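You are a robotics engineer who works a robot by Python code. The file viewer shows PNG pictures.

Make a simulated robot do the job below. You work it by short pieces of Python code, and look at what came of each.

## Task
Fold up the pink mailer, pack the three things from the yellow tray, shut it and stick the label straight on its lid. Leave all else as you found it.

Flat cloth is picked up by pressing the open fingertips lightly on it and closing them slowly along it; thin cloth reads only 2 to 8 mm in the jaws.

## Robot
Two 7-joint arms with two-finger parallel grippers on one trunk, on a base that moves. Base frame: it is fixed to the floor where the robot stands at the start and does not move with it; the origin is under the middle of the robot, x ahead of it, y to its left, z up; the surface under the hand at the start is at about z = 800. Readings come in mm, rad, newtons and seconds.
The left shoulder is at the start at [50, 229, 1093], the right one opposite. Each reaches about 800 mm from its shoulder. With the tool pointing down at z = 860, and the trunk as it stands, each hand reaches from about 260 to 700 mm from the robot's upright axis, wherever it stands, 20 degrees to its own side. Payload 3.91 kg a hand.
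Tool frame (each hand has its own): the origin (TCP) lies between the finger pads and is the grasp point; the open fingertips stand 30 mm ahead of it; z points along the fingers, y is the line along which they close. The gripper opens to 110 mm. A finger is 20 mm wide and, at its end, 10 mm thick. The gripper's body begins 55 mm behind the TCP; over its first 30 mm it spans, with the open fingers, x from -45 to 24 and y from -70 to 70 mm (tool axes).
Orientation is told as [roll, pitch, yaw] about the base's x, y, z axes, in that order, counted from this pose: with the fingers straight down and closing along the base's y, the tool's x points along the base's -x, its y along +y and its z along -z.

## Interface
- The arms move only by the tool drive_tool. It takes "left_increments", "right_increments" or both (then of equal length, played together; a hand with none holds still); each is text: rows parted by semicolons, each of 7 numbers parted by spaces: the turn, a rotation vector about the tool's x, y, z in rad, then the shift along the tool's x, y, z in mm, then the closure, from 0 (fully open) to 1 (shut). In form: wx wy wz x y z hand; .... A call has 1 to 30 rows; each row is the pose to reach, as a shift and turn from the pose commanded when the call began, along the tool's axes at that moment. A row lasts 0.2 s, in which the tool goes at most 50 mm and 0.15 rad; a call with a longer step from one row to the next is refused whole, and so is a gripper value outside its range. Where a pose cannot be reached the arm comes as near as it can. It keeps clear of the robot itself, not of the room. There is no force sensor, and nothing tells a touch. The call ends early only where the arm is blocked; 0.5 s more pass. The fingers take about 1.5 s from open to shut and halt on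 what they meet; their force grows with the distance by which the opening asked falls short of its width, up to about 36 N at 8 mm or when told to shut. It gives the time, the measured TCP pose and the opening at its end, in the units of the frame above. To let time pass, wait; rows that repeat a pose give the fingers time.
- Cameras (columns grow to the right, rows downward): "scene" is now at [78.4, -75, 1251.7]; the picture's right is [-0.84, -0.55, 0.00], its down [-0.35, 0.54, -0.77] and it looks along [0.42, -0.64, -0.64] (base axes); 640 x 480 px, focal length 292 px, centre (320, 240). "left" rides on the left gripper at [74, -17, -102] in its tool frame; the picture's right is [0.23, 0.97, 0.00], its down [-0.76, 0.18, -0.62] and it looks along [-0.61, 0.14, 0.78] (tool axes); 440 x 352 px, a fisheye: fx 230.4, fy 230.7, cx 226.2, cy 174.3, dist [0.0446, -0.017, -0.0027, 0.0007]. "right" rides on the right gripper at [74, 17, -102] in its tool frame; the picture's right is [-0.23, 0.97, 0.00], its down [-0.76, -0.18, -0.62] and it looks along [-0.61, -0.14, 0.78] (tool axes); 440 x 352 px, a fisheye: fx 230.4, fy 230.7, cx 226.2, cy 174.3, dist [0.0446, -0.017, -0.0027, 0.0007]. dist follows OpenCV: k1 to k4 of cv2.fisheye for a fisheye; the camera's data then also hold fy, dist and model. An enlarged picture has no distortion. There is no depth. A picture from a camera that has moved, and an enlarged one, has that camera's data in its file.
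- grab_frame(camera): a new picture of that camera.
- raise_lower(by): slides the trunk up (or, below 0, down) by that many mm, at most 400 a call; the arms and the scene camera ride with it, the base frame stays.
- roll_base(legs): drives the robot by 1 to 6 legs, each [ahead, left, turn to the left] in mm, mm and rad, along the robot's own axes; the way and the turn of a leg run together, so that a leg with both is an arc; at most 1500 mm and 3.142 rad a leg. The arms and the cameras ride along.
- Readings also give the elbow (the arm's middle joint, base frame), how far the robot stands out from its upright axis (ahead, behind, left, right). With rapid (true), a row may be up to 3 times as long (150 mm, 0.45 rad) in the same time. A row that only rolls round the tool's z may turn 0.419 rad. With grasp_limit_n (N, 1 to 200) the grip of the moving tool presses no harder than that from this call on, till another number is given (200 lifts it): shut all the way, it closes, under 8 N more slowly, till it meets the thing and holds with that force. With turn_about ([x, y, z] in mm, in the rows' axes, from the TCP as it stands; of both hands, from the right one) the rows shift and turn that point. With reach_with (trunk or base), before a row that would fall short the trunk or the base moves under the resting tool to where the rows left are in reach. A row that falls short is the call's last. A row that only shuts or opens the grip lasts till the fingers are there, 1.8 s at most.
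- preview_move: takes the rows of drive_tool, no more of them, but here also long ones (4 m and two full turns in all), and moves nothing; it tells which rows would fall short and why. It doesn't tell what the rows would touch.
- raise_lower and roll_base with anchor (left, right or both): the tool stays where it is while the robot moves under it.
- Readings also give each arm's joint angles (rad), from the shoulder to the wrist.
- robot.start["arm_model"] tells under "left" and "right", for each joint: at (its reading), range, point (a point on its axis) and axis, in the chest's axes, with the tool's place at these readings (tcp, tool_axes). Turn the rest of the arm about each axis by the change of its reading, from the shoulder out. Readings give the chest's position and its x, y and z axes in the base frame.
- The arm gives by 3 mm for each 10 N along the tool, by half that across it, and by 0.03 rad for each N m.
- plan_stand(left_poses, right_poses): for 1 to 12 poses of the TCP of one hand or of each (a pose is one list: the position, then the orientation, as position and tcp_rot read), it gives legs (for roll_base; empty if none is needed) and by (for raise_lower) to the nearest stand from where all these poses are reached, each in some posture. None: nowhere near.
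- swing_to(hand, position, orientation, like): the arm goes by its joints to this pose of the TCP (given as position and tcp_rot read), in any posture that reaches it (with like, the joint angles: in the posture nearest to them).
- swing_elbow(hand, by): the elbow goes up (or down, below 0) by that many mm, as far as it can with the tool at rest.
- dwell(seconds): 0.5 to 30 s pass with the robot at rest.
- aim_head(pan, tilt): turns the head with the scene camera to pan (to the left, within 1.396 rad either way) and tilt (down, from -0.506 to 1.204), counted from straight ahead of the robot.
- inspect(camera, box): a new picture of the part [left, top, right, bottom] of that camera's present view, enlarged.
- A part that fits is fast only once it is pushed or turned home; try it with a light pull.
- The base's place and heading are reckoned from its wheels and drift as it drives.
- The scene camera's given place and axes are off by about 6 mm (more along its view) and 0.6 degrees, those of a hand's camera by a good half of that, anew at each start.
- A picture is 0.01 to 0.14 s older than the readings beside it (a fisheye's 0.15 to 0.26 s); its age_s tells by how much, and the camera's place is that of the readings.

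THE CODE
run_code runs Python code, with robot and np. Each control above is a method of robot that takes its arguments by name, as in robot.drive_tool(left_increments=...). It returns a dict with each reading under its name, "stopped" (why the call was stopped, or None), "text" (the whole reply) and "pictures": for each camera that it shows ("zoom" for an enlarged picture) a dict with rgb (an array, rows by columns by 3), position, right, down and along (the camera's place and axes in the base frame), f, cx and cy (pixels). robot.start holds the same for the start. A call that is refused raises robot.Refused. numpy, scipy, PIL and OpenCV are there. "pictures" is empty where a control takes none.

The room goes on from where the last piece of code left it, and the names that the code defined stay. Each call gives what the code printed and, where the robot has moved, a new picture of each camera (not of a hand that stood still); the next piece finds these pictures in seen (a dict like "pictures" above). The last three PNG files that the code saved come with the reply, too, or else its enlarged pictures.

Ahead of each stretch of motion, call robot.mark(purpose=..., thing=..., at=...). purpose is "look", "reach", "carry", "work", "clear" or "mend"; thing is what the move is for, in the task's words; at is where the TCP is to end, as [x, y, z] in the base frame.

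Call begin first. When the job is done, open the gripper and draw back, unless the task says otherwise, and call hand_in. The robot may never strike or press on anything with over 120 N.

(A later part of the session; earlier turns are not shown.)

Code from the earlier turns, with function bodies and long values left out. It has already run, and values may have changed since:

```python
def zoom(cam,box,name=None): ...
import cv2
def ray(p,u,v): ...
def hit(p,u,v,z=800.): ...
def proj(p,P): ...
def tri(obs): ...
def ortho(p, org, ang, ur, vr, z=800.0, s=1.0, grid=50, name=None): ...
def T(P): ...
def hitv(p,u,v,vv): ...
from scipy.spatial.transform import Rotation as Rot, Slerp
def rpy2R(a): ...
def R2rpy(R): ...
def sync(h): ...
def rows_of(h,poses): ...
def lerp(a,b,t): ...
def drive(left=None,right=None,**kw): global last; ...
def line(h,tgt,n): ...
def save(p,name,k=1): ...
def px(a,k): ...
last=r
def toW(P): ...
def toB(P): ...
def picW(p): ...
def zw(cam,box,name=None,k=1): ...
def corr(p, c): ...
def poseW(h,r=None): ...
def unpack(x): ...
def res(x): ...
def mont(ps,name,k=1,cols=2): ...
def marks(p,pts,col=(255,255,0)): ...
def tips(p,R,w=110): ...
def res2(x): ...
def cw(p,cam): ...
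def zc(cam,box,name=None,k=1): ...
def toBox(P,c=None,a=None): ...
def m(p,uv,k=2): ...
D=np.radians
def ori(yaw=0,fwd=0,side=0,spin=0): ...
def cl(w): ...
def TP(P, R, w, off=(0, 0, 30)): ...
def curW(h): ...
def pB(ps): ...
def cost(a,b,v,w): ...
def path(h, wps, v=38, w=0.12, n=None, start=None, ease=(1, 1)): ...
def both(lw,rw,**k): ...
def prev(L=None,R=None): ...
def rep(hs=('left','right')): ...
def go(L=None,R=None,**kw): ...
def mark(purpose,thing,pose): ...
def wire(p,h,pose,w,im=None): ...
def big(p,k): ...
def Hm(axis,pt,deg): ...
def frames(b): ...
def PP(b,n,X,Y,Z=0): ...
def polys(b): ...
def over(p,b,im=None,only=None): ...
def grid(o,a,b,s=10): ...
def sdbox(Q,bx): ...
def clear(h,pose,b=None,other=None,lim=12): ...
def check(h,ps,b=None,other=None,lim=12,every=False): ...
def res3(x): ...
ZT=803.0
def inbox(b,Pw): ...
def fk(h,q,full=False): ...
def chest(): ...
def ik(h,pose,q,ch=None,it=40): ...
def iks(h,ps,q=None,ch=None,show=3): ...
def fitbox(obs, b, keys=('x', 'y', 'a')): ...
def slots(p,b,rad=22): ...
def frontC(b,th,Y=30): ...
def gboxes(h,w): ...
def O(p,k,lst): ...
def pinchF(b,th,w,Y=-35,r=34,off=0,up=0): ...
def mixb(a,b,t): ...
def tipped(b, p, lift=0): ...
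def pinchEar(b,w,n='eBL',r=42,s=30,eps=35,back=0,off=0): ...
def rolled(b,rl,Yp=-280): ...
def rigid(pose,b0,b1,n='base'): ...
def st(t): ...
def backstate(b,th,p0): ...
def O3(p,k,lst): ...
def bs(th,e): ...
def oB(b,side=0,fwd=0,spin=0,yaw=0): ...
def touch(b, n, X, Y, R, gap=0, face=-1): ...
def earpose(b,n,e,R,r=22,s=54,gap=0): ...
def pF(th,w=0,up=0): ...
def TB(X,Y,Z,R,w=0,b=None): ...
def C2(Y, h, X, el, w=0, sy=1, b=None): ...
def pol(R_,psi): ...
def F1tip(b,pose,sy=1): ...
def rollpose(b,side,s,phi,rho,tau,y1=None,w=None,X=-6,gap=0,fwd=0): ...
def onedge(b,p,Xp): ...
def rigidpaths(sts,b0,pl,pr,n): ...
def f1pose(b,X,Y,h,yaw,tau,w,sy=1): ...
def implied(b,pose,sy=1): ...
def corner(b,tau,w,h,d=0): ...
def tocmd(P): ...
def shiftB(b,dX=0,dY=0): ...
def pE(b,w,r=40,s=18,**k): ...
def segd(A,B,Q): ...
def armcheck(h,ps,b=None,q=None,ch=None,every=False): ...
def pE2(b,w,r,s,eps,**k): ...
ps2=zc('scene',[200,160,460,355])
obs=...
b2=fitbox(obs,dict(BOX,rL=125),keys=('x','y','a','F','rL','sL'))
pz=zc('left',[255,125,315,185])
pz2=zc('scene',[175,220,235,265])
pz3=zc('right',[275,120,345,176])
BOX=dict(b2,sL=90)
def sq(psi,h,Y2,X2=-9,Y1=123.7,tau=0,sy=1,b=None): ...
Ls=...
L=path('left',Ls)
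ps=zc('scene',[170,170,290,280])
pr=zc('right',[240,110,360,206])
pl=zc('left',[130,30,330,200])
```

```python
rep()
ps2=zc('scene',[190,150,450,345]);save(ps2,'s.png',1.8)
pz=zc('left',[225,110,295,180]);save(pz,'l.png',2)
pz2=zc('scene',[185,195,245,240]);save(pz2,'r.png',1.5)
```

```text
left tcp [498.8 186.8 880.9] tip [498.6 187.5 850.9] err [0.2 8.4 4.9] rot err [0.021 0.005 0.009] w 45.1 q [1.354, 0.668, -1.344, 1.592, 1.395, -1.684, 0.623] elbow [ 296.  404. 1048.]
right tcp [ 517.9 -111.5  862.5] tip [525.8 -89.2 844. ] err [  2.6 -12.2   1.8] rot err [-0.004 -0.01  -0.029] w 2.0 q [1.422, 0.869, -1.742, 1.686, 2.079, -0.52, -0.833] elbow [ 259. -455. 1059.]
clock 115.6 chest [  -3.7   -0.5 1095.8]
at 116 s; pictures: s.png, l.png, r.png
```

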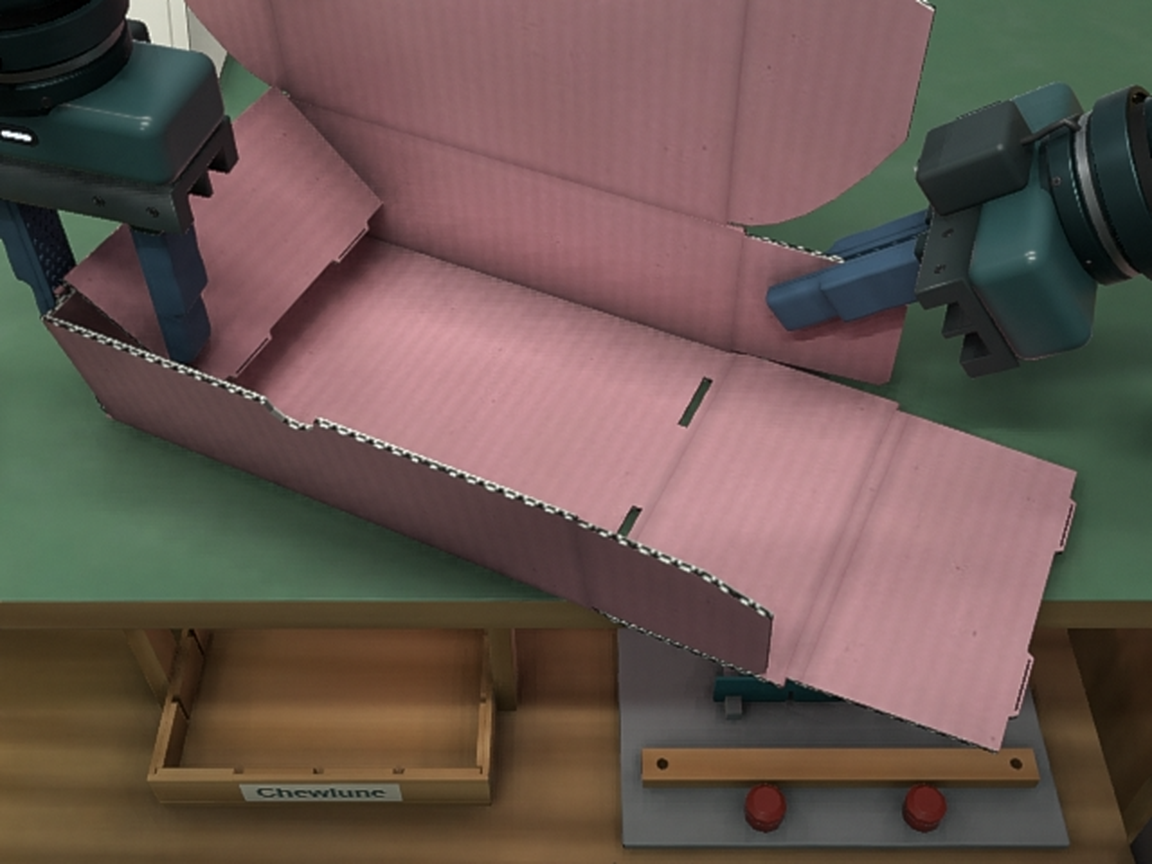

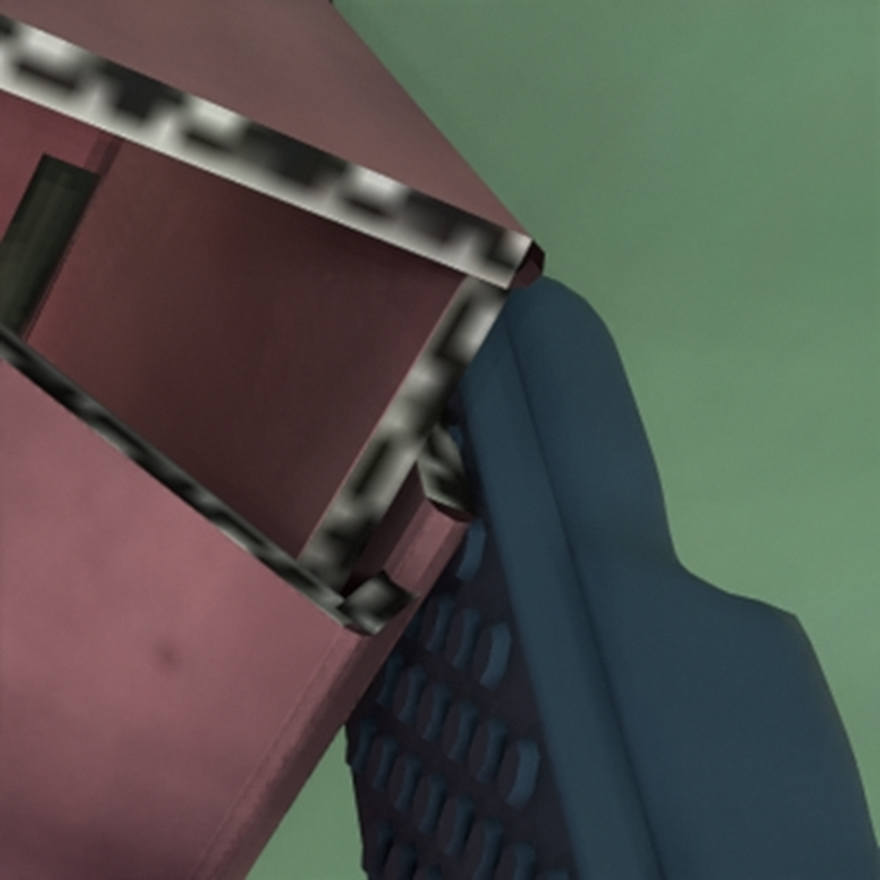

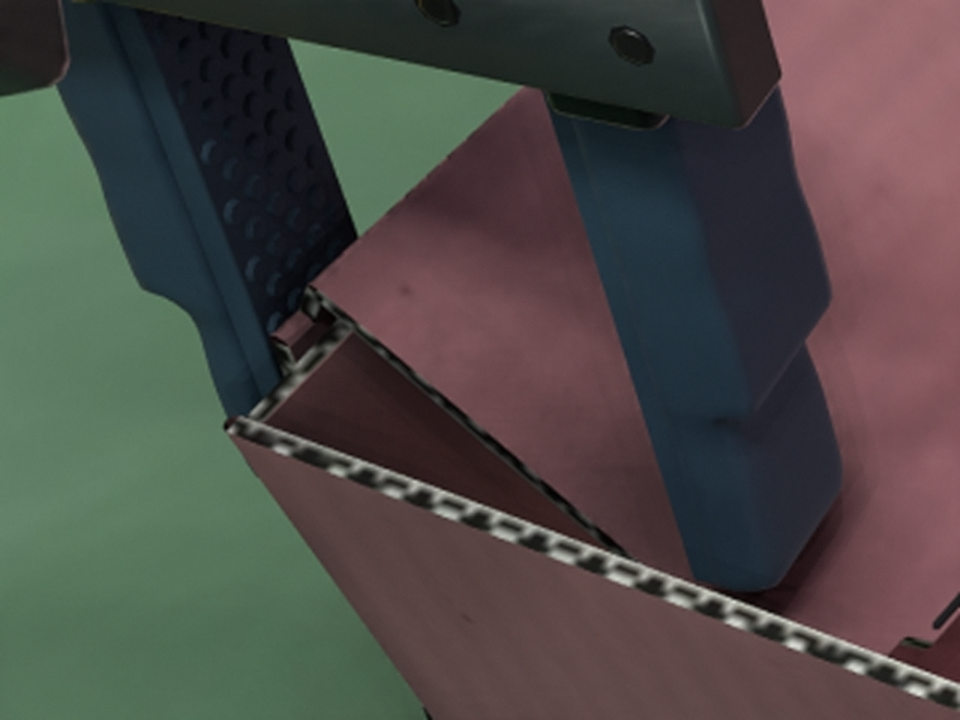

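```python
obs=O(ps2,1.8,[((696,402),'base',40.6,-114.7),((1077,472),'rR',71.3,-277),((999,749),'rR',-71.3,-277),((736,351),'base',77,-119),((383,204),'rL',71.3,277),((50,314),'F',-151.7,119)])
obs+=O(pz,2,[((510,288),'F',-151.7,119),((72,165),'base',-54.5,114.7)])
obs+=O(pl,2,[((219,415),'rL',-71.3,277)])
b3=fitbox(obs,dict(BOX,a=-26,x=500),keys=('x','y','a','F','rL'))
pm=poseW('left');w=last['left_gripper_width']
def fing(b,pose,w):
    for nm,s in(('F1',1),('F2',-1)):
        print(nm,[inbox(b,pose[0]+pose[1]@[x,s*w/2,z]).round(1) for x,z in((10,30),(-10,30),(10,0),(-10,0))])
fing(b3,pm,w);print(implied(b3,pm+(cl(w),)))
im=over(big(pz,2),b3)
for s in(1,-1):
    V=np.array([pm[0]+pm[1]@[x,s*w/2,z] for x,z in((10,-20),(10,30),(-10,30),(-10,-20))]);cv2.polylines(im,[proj(big(pz,2),V).astype(np.int32)],False,(255,255,0),1)
save(im,'l.png')
for nm,uv,h_ in(('F outer corner',(540,245),73.7),('F inner',(510,288),73.7),('sL front top outer',(470,520),75),('ear outer',(425,460),74.5)):
    print(nm,inbox(b3,hit(pz,*px(uv,2),ZT+h_)).round(1))
pr_=poseW('right');print('right tip in box',inbox(b3,pr_[0]+30*pr_[1][:,2]).round(1))
```

```text
{'x': 514.4, 'y': 67.7, 'a': -25.2, 'F': 81.5, 'rL': 132.3} resid [ 0.7 -0.7  0.4 -0.6  1.6  0.7 -0.5 -0.3  1.2  1.1 -1.8 -1.1  0.9  0.9  0.6  1.5  0.1 -1.8]
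F1 [array([-78.9, 122.2,  48.4]), array([-59.2, 125.5,  48.2]), array([-78.5, 121.7,  78.4]), array([-58.8, 125. ,  78.2])]
F2 [array([-71.4,  77.7,  47.6]), array([-51.7,  81.1,  47.4]), array([-70.9,  77.2,  77.6]), array([-51.2,  80.6,  77.4])]
(np.float64(132.5), 46, -52)
F outer corner [-90.1 117.8  73.7]
F inner [-87.8 117.6  73.7]
sL front top outer [-77.4 121.1  75. ]
ear outer [-79.2 117.9  74.5]
right tip in box [  77.2 -137.1   41. ]
at 116 s; pictures: l.png
```

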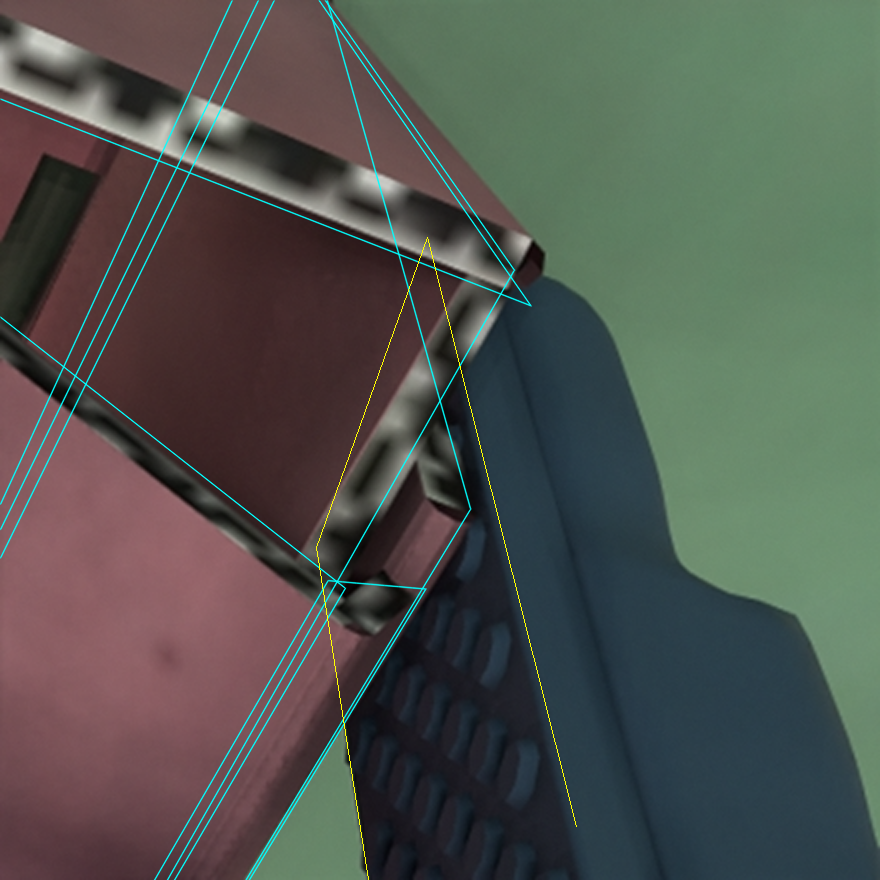

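```python
BOX=dict(b3,eBR=-9)
def dg(b,Cx,Cy,t,X2,Y2,h2,tau=0,sy=1):
    # F1's pad passes through (Cx,Cy) at t from its centre toward its front corner; F2's back corner is at (X2,Y2,h2)
    v=np.array([X2-Cx,Cy-Y2]);wh=np.sqrt(v@v-(10+t)**2);psi=np.degrees(np.arctan2(v[0],v[1])-np.arctan2(10+t,wh))
    w=wh/np.cos(D(tau));s,c_=np.sin(D(psi)),np.cos(D(psi))
    return f1pose(b,Cx+t*c_,Cy+t*s,h2-w*np.sin(D(tau)),psi,tau,w,sy),psi,w
K=[dg(BOX,-78,123.2,9,-51.7,81.1,45,0),dg(BOX,-78,123.6,3,-51.7,81.1,44.8,4),dg(BOX,-78,123.8,-4.5,-51.7,81.1,44.8,8)]
for p,psi,w_ in K: print(round(psi,1),round(w_,1));fing(BOX,p,w_)
cR=curW('right');mR=poseW('right')
tR=(np.r_[mR[0][:2],cR[0][2]],Rot.from_euler('z',-0.029).as_matrix()@cR[1],1)
L=path('left',[K[0][0]],n=2,ease=(0,0))+path('left',[K[1][0],K[2][0]],start=K[0][0],n=4)
R=path('right',[tR],n=2,ease=(0,0))+[tR]*4
print(len(L),len(R));iks('left',L)
mark('mend','pink mailer (ease off, catch the front wall)',L[-1])
r=go(L,R)
pm=poseW('left');w=last['left_gripper_width'];fing(BOX,pm,w)
pz=zc('left',[215,100,305,190]);save(pz,'l.png',2)
ps2=zc('scene',[190,150,450,345]);save(ps2,'s.png',1.8)
pz2=zc('scene',[185,195,245,240]);save(pz2,'r.png',1.5)
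```

```text
9.5 45.9
F1 [array([-79., 123.,  45.]), array([-59.3, 126.3,  45. ]), array([-79., 123.,  75.]), array([-59.3, 126.3,  75. ])]
F2 [array([-71.4,  77.8,  45. ]), array([-51.7,  81.1,  45. ]), array([-71.4,  77.8,  75. ]), array([-51.7,  81.1,  75. ])]
16.7 48.4
F1 [array([-84.7, 121.6,  41.4]), array([-65.5, 127.3,  41.4]), array([-85.3, 123.6,  71.4]), array([-66.1, 129.3,  71.4])]
F2 [array([-70.9,  75.4,  44.8]), array([-51.7,  81.1,  44.8]), array([-71.5,  77.4,  74.7]), array([-52.3,  83.1,  74.7])]
25.3 50.3
F1 [array([-91.1, 117.6,  37.8]), array([-73. , 126.2,  37.8]), array([-92.9, 121.4,  67.5]), array([-74.8, 129.9,  67.5])]
F2 [array([-69.8,  72.5,  44.8]), array([-51.7,  81.1,  44.8]), array([-71.6,  76.3,  74.5]), array([-53.5,  84.9,  74.5])]
6 6
0 [ 1.35  0.66 -1.34  1.59  1.4  -1.66  0.62] 0.0 0.0 elb [ 297.  405. 1043.] wr [ 499.  183. 1067.]
3 [ 1.32  0.71 -1.31  1.6   1.44 -1.62  0.72] 0.0 0.0 elb [ 286.  417. 1039.] wr [ 498.  205. 1065.]
5 [ 1.28  0.75 -1.27  1.63  1.46 -1.57  0.84] 0.0 0.0 elb [ 277.  427. 1034.] wr [ 492.  219. 1062.]
left min margin (np.float64(0.35), 'j6', 1) worst err 0.0
left tcp [492.8 190.6 877.4] tip [492.8 186.3 847.7] err [ 0.7 -1.6  3.4] rot err [-0.003 -0.002 -0.002] w 50.6 q [1.288, 0.759, -1.279, 1.637, 1.468, -1.567, 0.843] elbow [ 279.  426. 1036.]
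right tcp [ 518.2 -112.8  862.3] tip [525.8 -90.4 843.8] err [ 0.3 -1.3  1.6] rot err [-0.001  0.     0.006] w 2.0 q [1.412, 0.871, -1.73, 1.679, 2.089, -0.534, -0.843] elbow [ 261. -456. 1062.]
clock 117.5 chest [  -1.9   -2.1 1097.7]
F1 [array([-89.7, 116.5,  41.1]), array([-71.6, 125. ,  41.1]), array([-91.6, 120.4,  70.8]), array([-73.5, 128.9,  70.8])]
F2 [array([-68.4,  71.2,  48.3]), array([-50.3,  79.7,  48.3]), array([-70.3,  75. ,  78. ]), array([-52.2,  83.6,  78. ])]
at 117 s; pictures: scene, left, l.png, s.png, r.png
```

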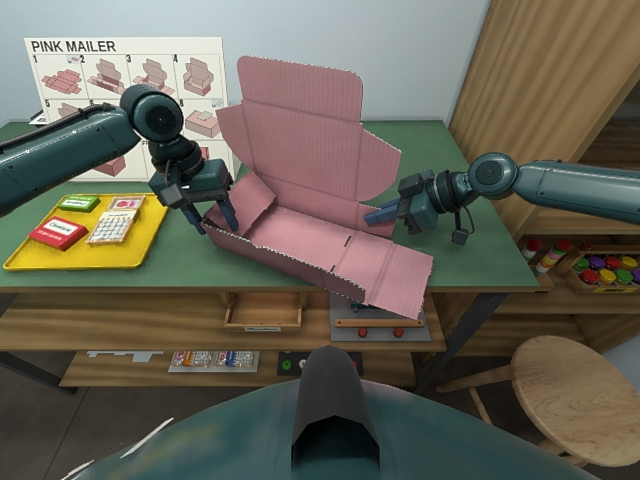

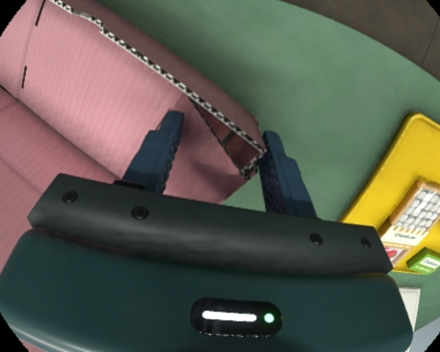

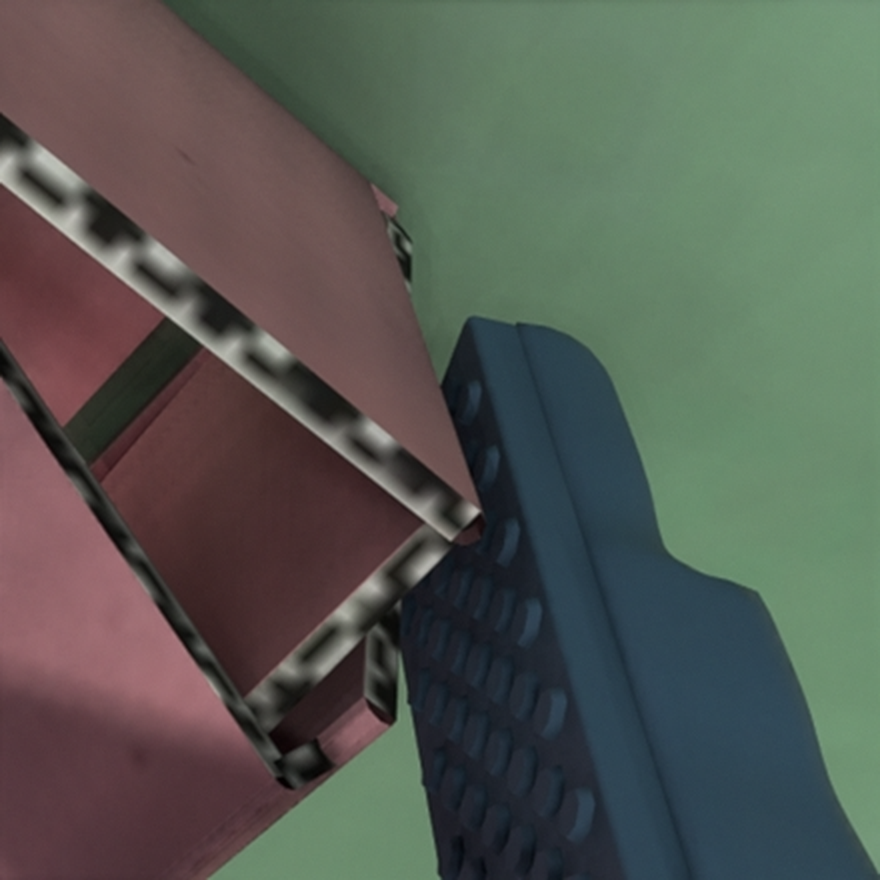

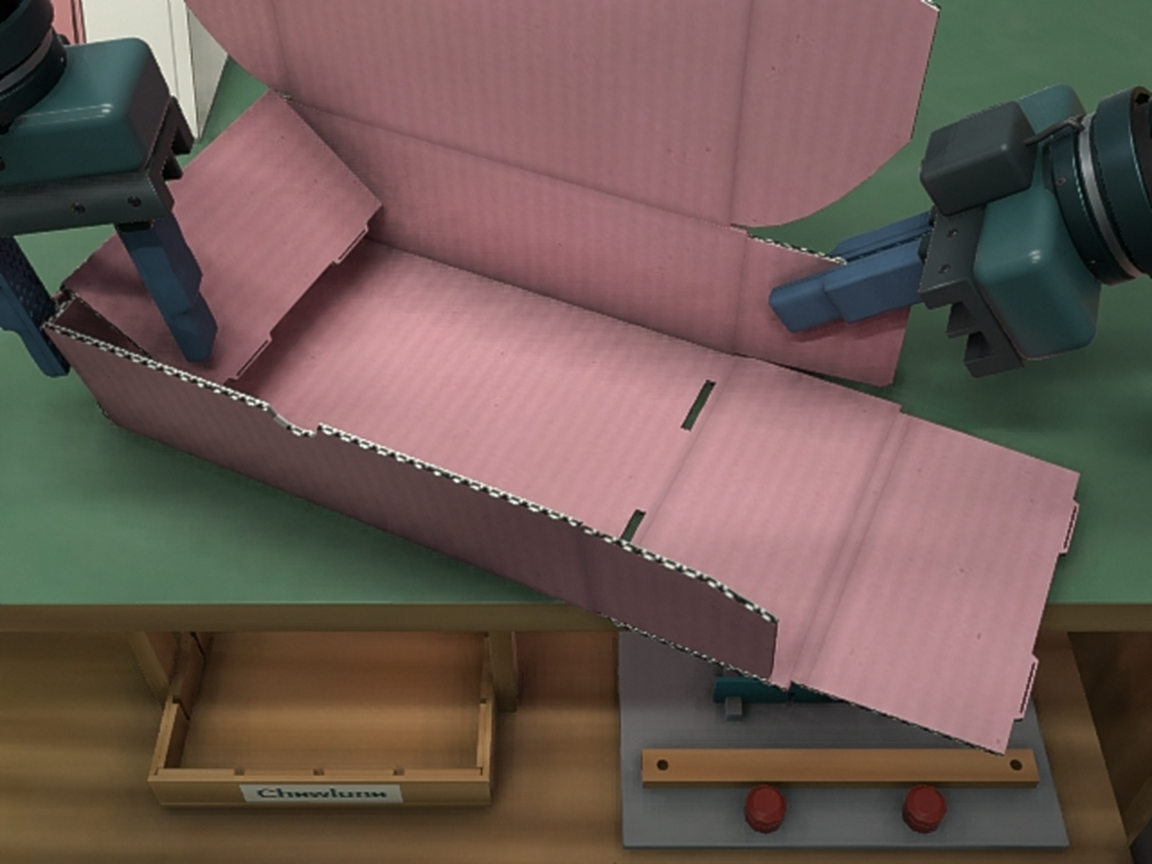

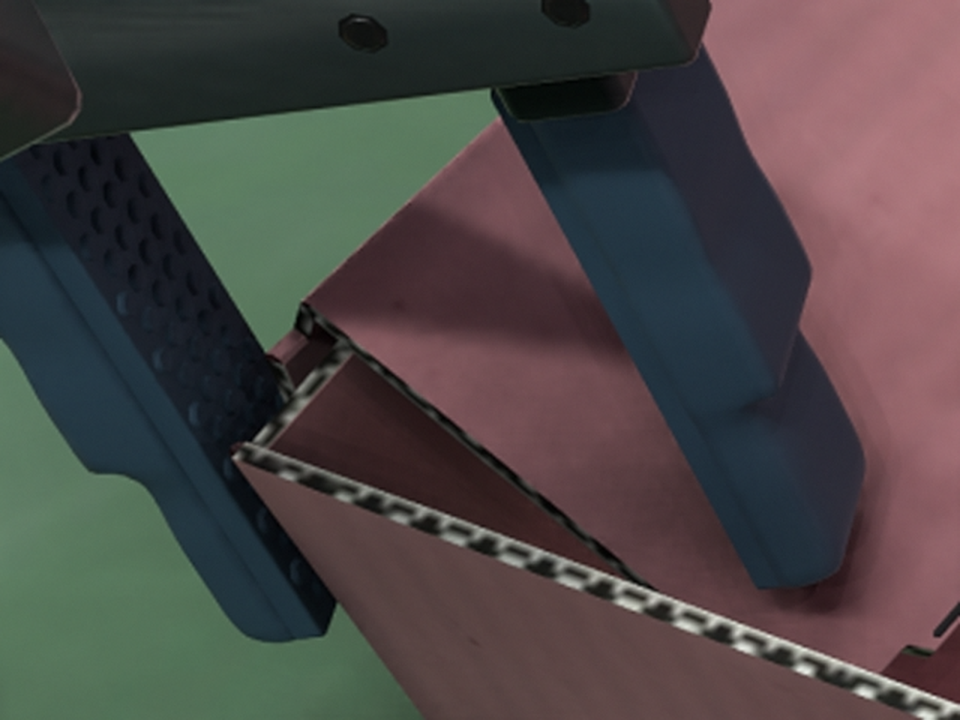

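```python
obs=O(ps2,1.8,[((698,406),'base',40.6,-114.7),((1080,475),'rR',71.3,-277),((1004,753),'rR',-71.3,-277),((738,354),'base',77,-119),((383,208),'rL',71.3,277),((49,322),'F',-151.7,119)])
obs+=O(pz,2,[((452,543),'F',-151.7,118)])
b4=fitbox(obs,BOX,keys=('x','y','a','F','rL','sL'))
fing(b4,pm,w)
for nm,uv,h_ in(('F outer corner',(480,514),73.),('F inner',(452,543),73.3),('sL front top outer',(396,722),75),('bottom corner',(397,210),-2)):
    P=hit(pz,*px(uv,2),ZT+h_);print(nm,inbox(b4,P).round(1),'tool',((P-pm[0])@pm[1]-[0,w/2,0]).round(1))
im=over(big(pz,2),b4)
for s in(1,-1):
    V=np.array([pm[0]+pm[1]@[x,s*w/2,z] for x,z in((10,-20),(10,30),(-10,30),(-10,-20))]);cv2.polylines(im,[proj(big(pz,2),V).astype(np.int32)],False,(255,255,0),1)
save(im,'l.png')
```

```text
{'x': 513.7, 'y': 67.1, 'a': -25.2, 'F': 80.3, 'rL': 134.0, 'sL': 88.1} resid [ 0.7 -0.8 -0.1 -0.2  0.6  0.9 -0.5 -0.   0.   0.  -1.3 -1.3 -0.5 -0.8]
F1 [array([-89.4, 117.4,  41.1]), array([-71.3, 125.9,  41.1]), array([-91.2, 121.2,  70.8]), array([-73.1, 129.7,  70.8])]
F2 [array([-68. ,  72. ,  48.3]), array([-49.9,  80.6,  48.3]), array([-69.9,  75.9,  78. ]), array([-51.8,  84.4,  78. ])]
F outer corner [-91.  118.8  73. ] tool [10.8 -2.6 -1.9]
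F inner [-88.6 118.9  73.3] tool [ 8.6 -3.5 -2. ]
sL front top outer [-78.  124.5  75. ] tool [-3.4 -3.2 -3.8]
bottom corner [-76.8 122.3  -2. ] tool [-3.3  5.3 72.8]
at 117 s; pictures: l.png
```

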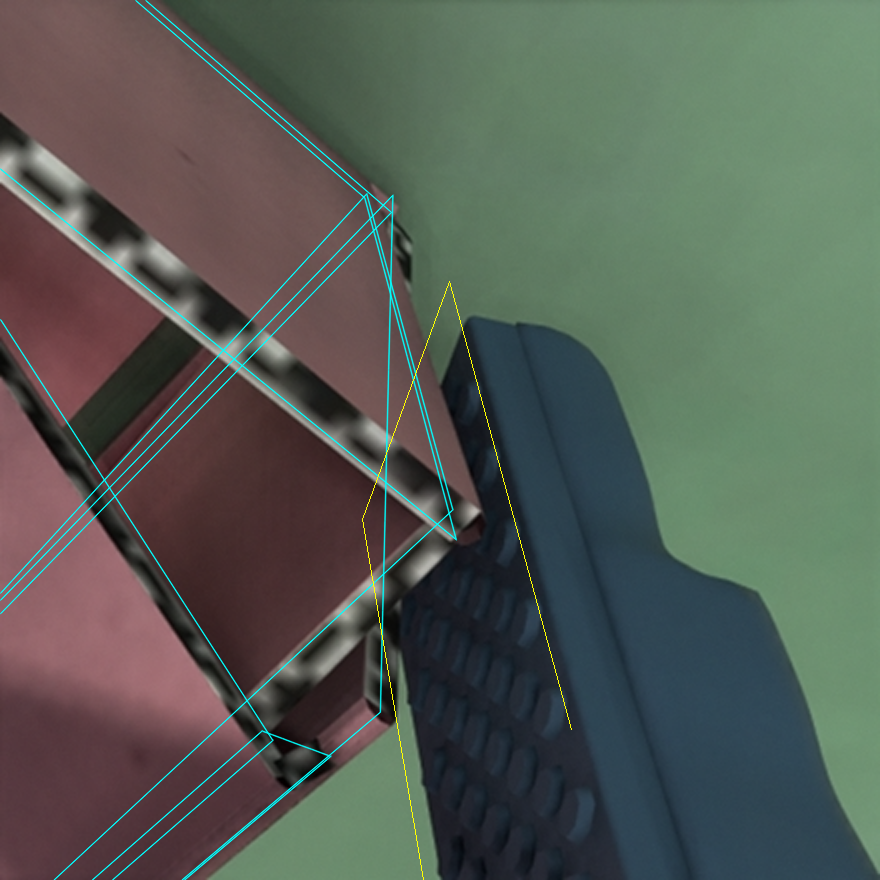

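```python
BOX=dict(b4,sL=90)
def dp(b,psi,t,Y2,h2,tau=0,over_=0,E=(-78,122.3),sy=1):
    # pad through E (t from its centre toward its front corner), pushed over_ further along its normal; F2's back corner at (Y2,h2)
    s,c_=np.sin(D(psi)),np.cos(D(psi));cx,cy=E[0]+t*c_+over_*s,E[1]+t*s-over_*c_
    wh=(cy+10*s-(Y2-over_*c_*.5))/c_;w=wh/np.cos(D(tau))
    return f1pose(b,cx,cy,h2-w*np.sin(D(tau)),psi,tau,w,sy)
c=curW('left');k0=(c[0]+[0,0,3.5],c[1],c[2])
K=[k0,dp(BOX,30,-2.5,80.6,49,6,1.5),dp(BOX,36,-1,80.6,49,2,3.5)]
for p in K: print(round(110*(1-p[2]),1));fing(BOX,p,110*(1-p[2]))
L=path('left',K,n=5,ease=(0,1))
mark('work','pink mailer (push the front wall upright)',L[-1])
r=go(L,None);rep(['right'])
pm=poseW('left');w=last['left_gripper_width'];fing(BOX,pm,w)
pz=zc('left',[215,100,305,190]);save(pz,'l.png',2)
ps2=zc('scene',[190,150,450,345]);save(ps2,'s.png',1.8)
pr=zc('right',[240,110,360,206]);save(np.clip(pr['rgb']*1.4,0,255).astype(np.uint8),'r.png',2)
```

```text
50.3
F1 [array([-90.7, 118.4,  41.3]), array([-72.7, 127. ,  41.3]), array([-92.5, 122.2,  71. ]), array([-74.4, 130.8,  71. ])]
F2 [array([-69.4,  73.4,  48.3]), array([-51.3,  81.9,  48.3]), array([-71.2,  77.2,  78. ]), array([-53.1,  85.7,  78. ])]
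52.0
F1 [array([-88.1, 114.8,  43.6]), array([-70.8, 124.8,  43.6]), array([-89.6, 117.5,  73.4]), array([-72.3, 127.5,  73.4])]
F2 [array([-62.2,  70. ,  49. ]), array([-44.9,  80. ,  49. ]), array([-63.8,  72.7,  78.8]), array([-46.5,  82.7,  78.8])]
56.4
F1 [array([-84.8, 113. ,  47. ]), array([-68.7, 124.8,  47. ]), array([-85.5, 113.8,  77. ]), array([-69.3, 125.6,  77. ])]
F2 [array([-51.7,  67.4,  49. ]), array([-35.5,  79.2,  49. ]), array([-52.3,  68.3,  79. ]), array([-36.2,  80. ,  79. ])]
left tcp [500.7 182.1 881.8] tip [500.9 181.2 851.8] err [0.7 1.4 0.8] rot err [0.006 0.    0.001] w 57.7 q [1.332, 0.677, -1.314, 1.6, 1.4, -1.653, 1.079] elbow [ 296.  405. 1042.]
clock 118.9 chest [  -1.7   -2.1 1097.7]
right tcp [ 518.  -114.7  862.2] tip [526.1 -92.4 843.8] err [ 0.1 -3.2  1.5] rot err [ 0.    -0.009 -0.004] w 2.0 q [1.412, 0.878, -1.733, 1.684, 2.079, -0.522, -0.836] elbow [ 260. -456. 1061.]
clock 118.9 chest [  -1.7   -2.1 1097.7]
F1 [array([-85.3, 115.2,  48. ]), array([-69.1, 127. ,  48. ]), array([-85.8, 115.9,  78. ]), array([-69.6, 127.7,  78. ])]
F2 [array([-51.3,  68.6,  49.6]), array([-35.2,  80.4,  49.7]), array([-51.9,  69.3,  79.6]), array([-35.7,  81. ,  79.6])]
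at 119 s; pictures: scene, right, left, l.png, s.png, r.png
```

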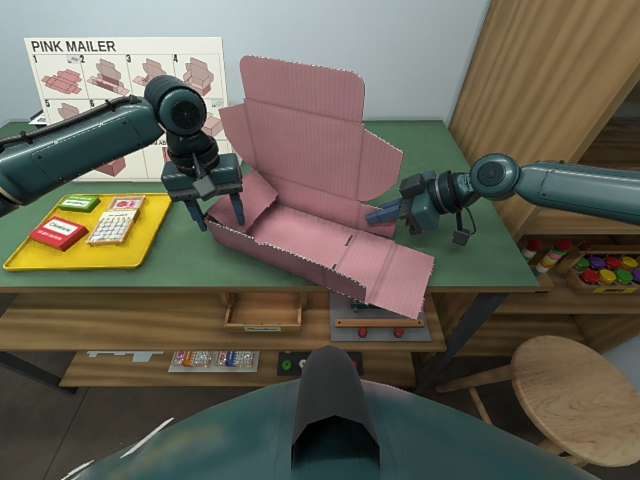

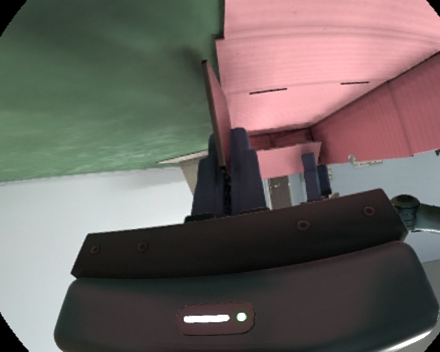

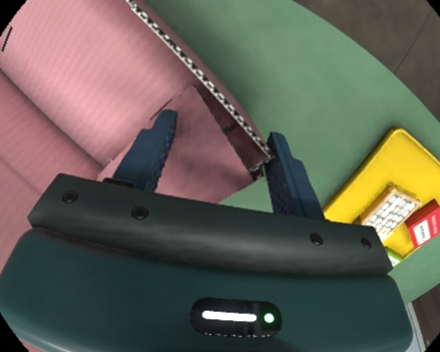

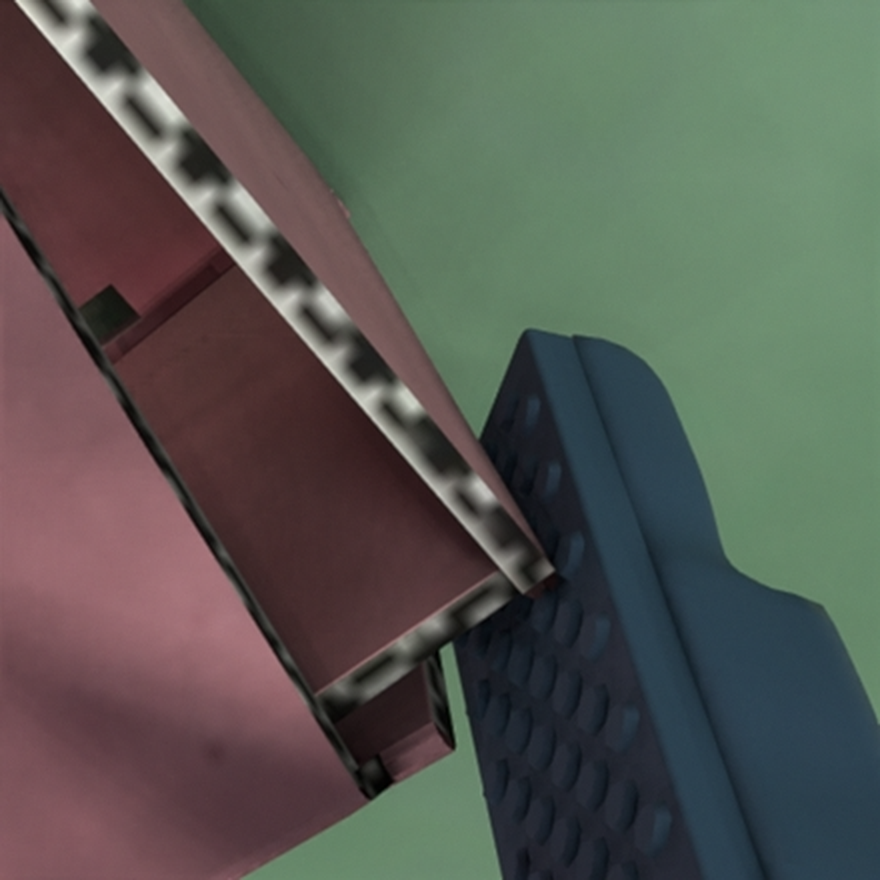

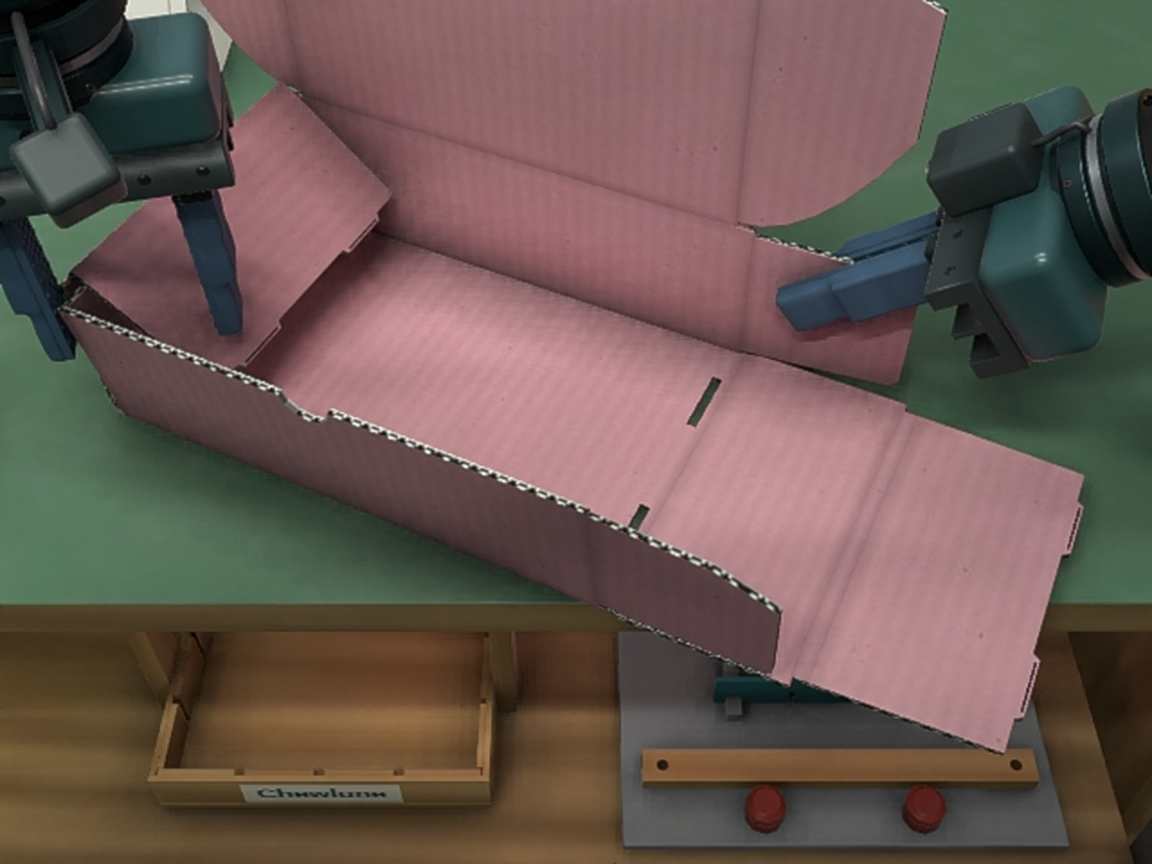

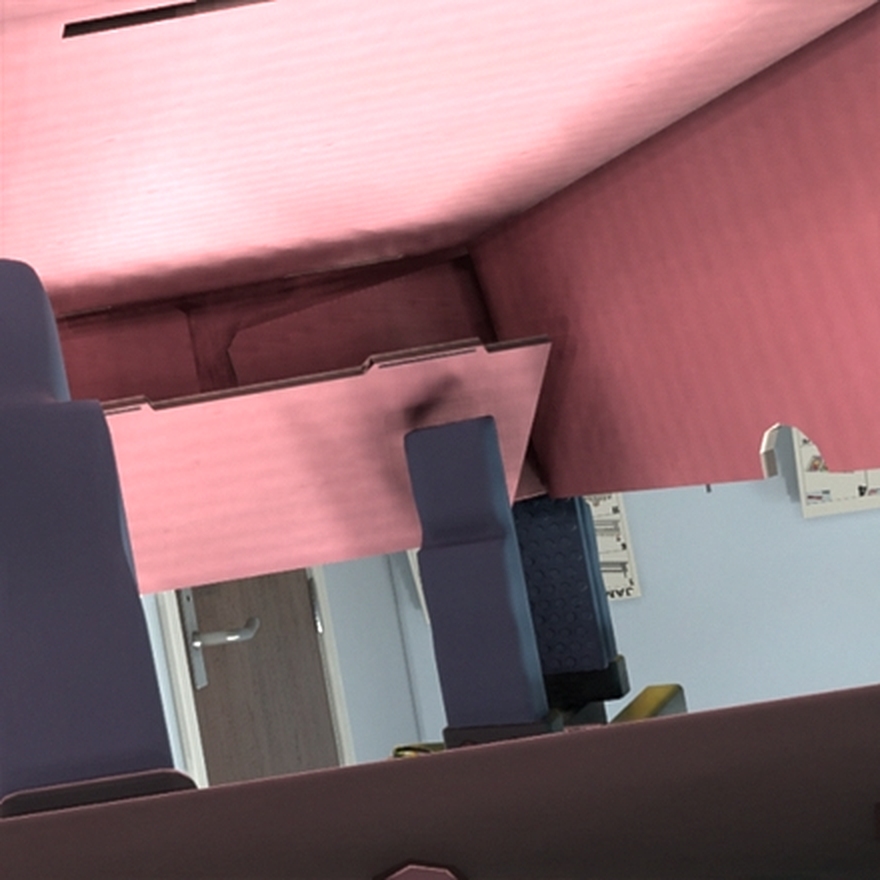

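```python
obs=O(ps2,1.8,[((704,402),'base',40.6,-114.7),((1084,476),'rR',71.3,-277),((1004,752),'rR',-71.3,-277),((743,352),'base',77,-119),((391,194),'rL',71.3,277),((64,304),'F',-151.7,119),((779,607),'eFR',-133.5,-191.2)])
obs+=O(pz,2,[((523,593),'F',-151.7,118),((125,300),'base',-54.5,114.7)])
b5=fitbox(obs,BOX,keys=('x','y','a','F','rL','sL','eFR'))
fing(b5,pm,w)
for nm,uv,h_ in(('F outer corner',(553,570),73.3),('F inner',(523,593),73.3),('sL front top outer',(454,747),75),('bottom corner',(350,215),-2)):
    P=hit(pz,*px(uv,2),ZT+h_);print(nm,inbox(b5,P).round(1),'tool',((P-pm[0])@pm[1]-[0,w/2,0]).round(1))
im=over(big(pz,2),b5)
for s in(1,-1):
    V=np.array([pm[0]+pm[1]@[x,s*w/2,z] for x,z in((10,-20),(10,30),(-10,30),(-10,-20))]);cv2.polylines(im,[proj(big(pz,2),V).astype(np.int32)],False,(255,255,0),1)
save(im,'l.png')
pz2=zc('scene',[185,195,245,240]);save(pz2,'r.png',1.5)
```

```text
{'x': 517.1, 'y': 65.0, 'a': -25.9, 'F': 83.0, 'rL': 130.8, 'sL': 85.4, 'eFR': -0.6} resid [-0.  -0.3 -0.2 -0.4  0.3  0.9 -0.6 -0.2 -0.   0.  -2.  -0.2  2.5  1.1 -0.9  0.8  0.   0.9]
F1 [array([-90.6, 114.6,  48. ]), array([-74.6, 126.6,  48. ]), array([-91.2, 115.3,  78. ]), array([-75.2, 127.2,  78. ])]
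F2 [array([-56.1,  68.4,  49.6]), array([-40.1,  80.3,  49.7]), array([-56.7,  69. ,  79.6]), array([-40.7,  81. ,  79.6])]
F outer corner [-88.8 117.6  73.3] tool [6.7 0.6 4.6]
F inner [-86.4 117.9  73.3] tool [ 4.6 -0.6  4.7]
sL front top outer [-76.9 124.1  75. ] tool [-6.8 -1.4  3. ]
bottom corner [-76.2 121.2  -2. ] tool [-5.5 -1.9 80.1]
at 119 s; pictures: l.png, r.png
```

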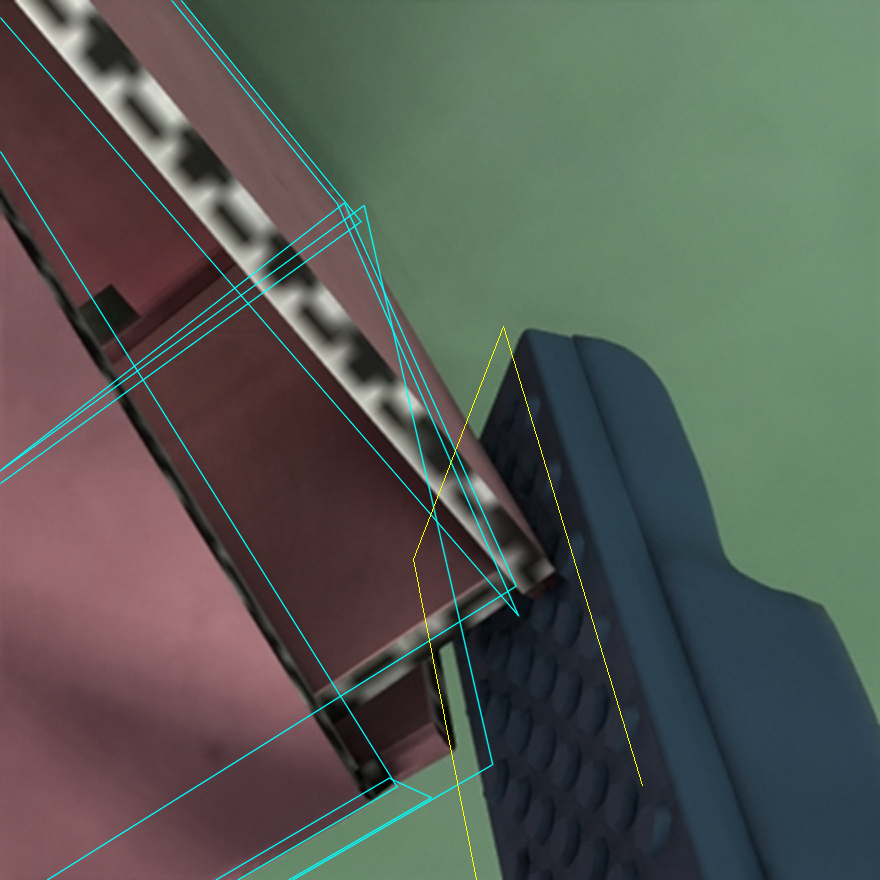

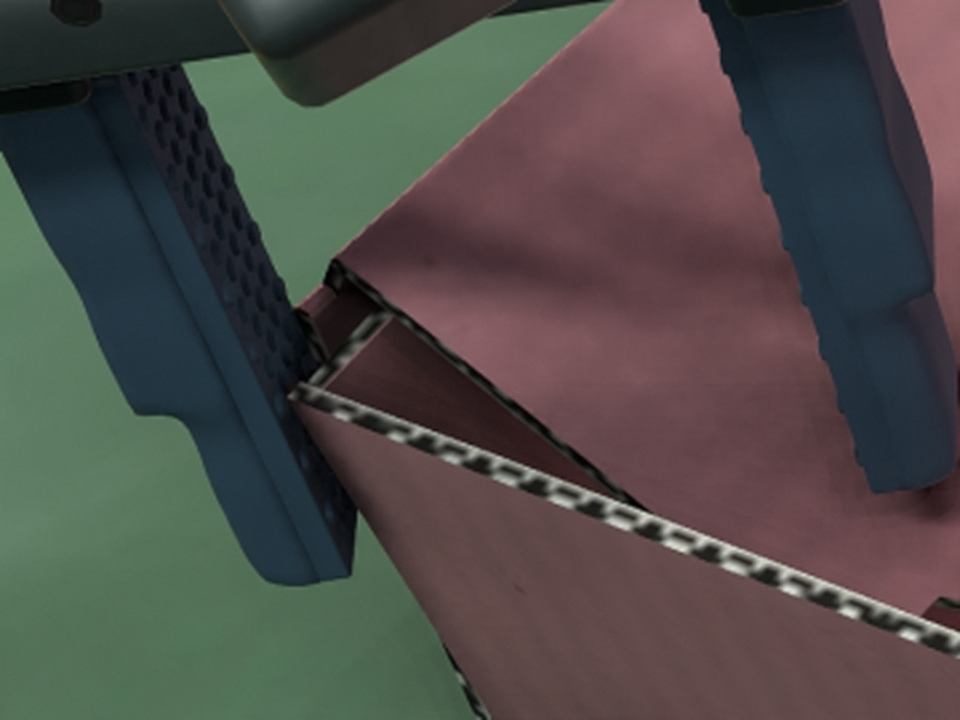

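```python
BOX=dict(b5,sL=90,eFR=0)
c=curW('left');fing(BOX,c,110*(1-c[2]))
k1=dp(BOX,38,1.5,79.5,49,1,4.5,E=(-77.5,122))
K=[dp(BOX,38,1.5,84,42,0,4.5,E=(-77.5,122)),dp(BOX,39,1.5,90,35,0,4.5,E=(-77.5,122))]
for p in [k1]+K: print(round(110*(1-p[2]),1));fing(BOX,p,110*(1-p[2]))
L=path('left',[k1],n=3,ease=(1,0))+path('left',K,n=4,start=k1,ease=(1,1))
mark('work','pink mailer (roll the left inner wall down)',L[-1])
r=go(L,None);rep(['right'])
pm=poseW('left');w=last['left_gripper_width'];fing(BOX,pm,w)
pz=zc('left',[205,100,305,200]);save(pz,'l.png',2)
ps2=zc('scene',[190,150,450,345]);save(ps2,'s.png',1.8)
pr=zc('right',[240,110,360,206]);save(np.clip(pr['rgb']*1.4,0,255).astype(np.uint8),'r.png',2)
```

```text
F1 [array([-90.2, 112.4,  47. ]), array([-74.2, 124.3,  47. ]), array([-90.8, 113.2,  77. ]), array([-74.8, 125.2,  77. ])]
F2 [array([-56.5,  67.2,  49. ]), array([-40.5,  79.1,  49. ]), array([-57.2,  68. ,  79. ]), array([-41.1,  80. ,  79. ])]
60.7
F1 [array([-81.4, 113.2,  47.9]), array([-65.7, 125.5,  47.9]), array([-81.7, 113.6,  77.9]), array([-66. , 125.9,  77.9])]
F2 [array([-44.1,  65.4,  49. ]), array([-28.3,  77.7,  49. ]), array([-44.4,  65.8,  79. ]), array([-28.6,  78.1,  79. ])]
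55.0
F1 [array([-81.4, 113.2,  42. ]), array([-65.7, 125.5,  42. ]), array([-81.4, 113.2,  72. ]), array([-65.7, 125.5,  72. ])]
F2 [array([-47.6,  69.9,  42. ]), array([-31.8,  82.2,  42. ]), array([-47.6,  69.9,  72. ]), array([-31.8,  82.2,  72. ])]
48.2
F1 [array([-81.3, 113.2,  35. ]), array([-65.7, 125.7,  35. ]), array([-81.3, 113.2,  65. ]), array([-65.7, 125.7,  65. ])]
F2 [array([-50.9,  75.7,  35. ]), array([-35.4,  88.3,  35. ]), array([-50.9,  75.7,  65. ]), array([-35.4,  88.3,  65. ])]
left tcp [509.2 182.7 869.3] tip [509.4 183.  839.3] err [0.6 1.7 1.3] rot err [ 0.01  -0.007 -0.001] w 46.6 q [1.325, 0.646, -1.332, 1.548, 1.365, -1.656, 1.1] elbow [ 299.  397. 1041.]
clock 120.9 chest [  -2.2   -2.2 1097.7]
right tcp [ 517.1 -116.4  861.9] tip [525.2 -94.2 843.4] err [-0.8 -4.9  1.2] rot err [-0.005 -0.01  -0.006] w 2.0 q [1.415, 0.88, -1.735, 1.684, 2.075, -0.524, -0.833] elbow [ 258. -455. 1061.]
clock 120.9 chest [  -2.2   -2.2 1097.7]
F1 [array([-80.9, 114.6,  36.4]), array([-65.4, 127.2,  36.6]), array([-81. , 114.3,  66.4]), array([-65.4, 126.8,  66.6])]
F2 [array([-51.6,  78.4,  36. ]), array([-36.1,  91. ,  36.2]), array([-51.7,  78. ,  66. ]), array([-36.1,  90.6,  66.2])]
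at 121 s; pictures: scene, left, l.png, s.png, r.png
```

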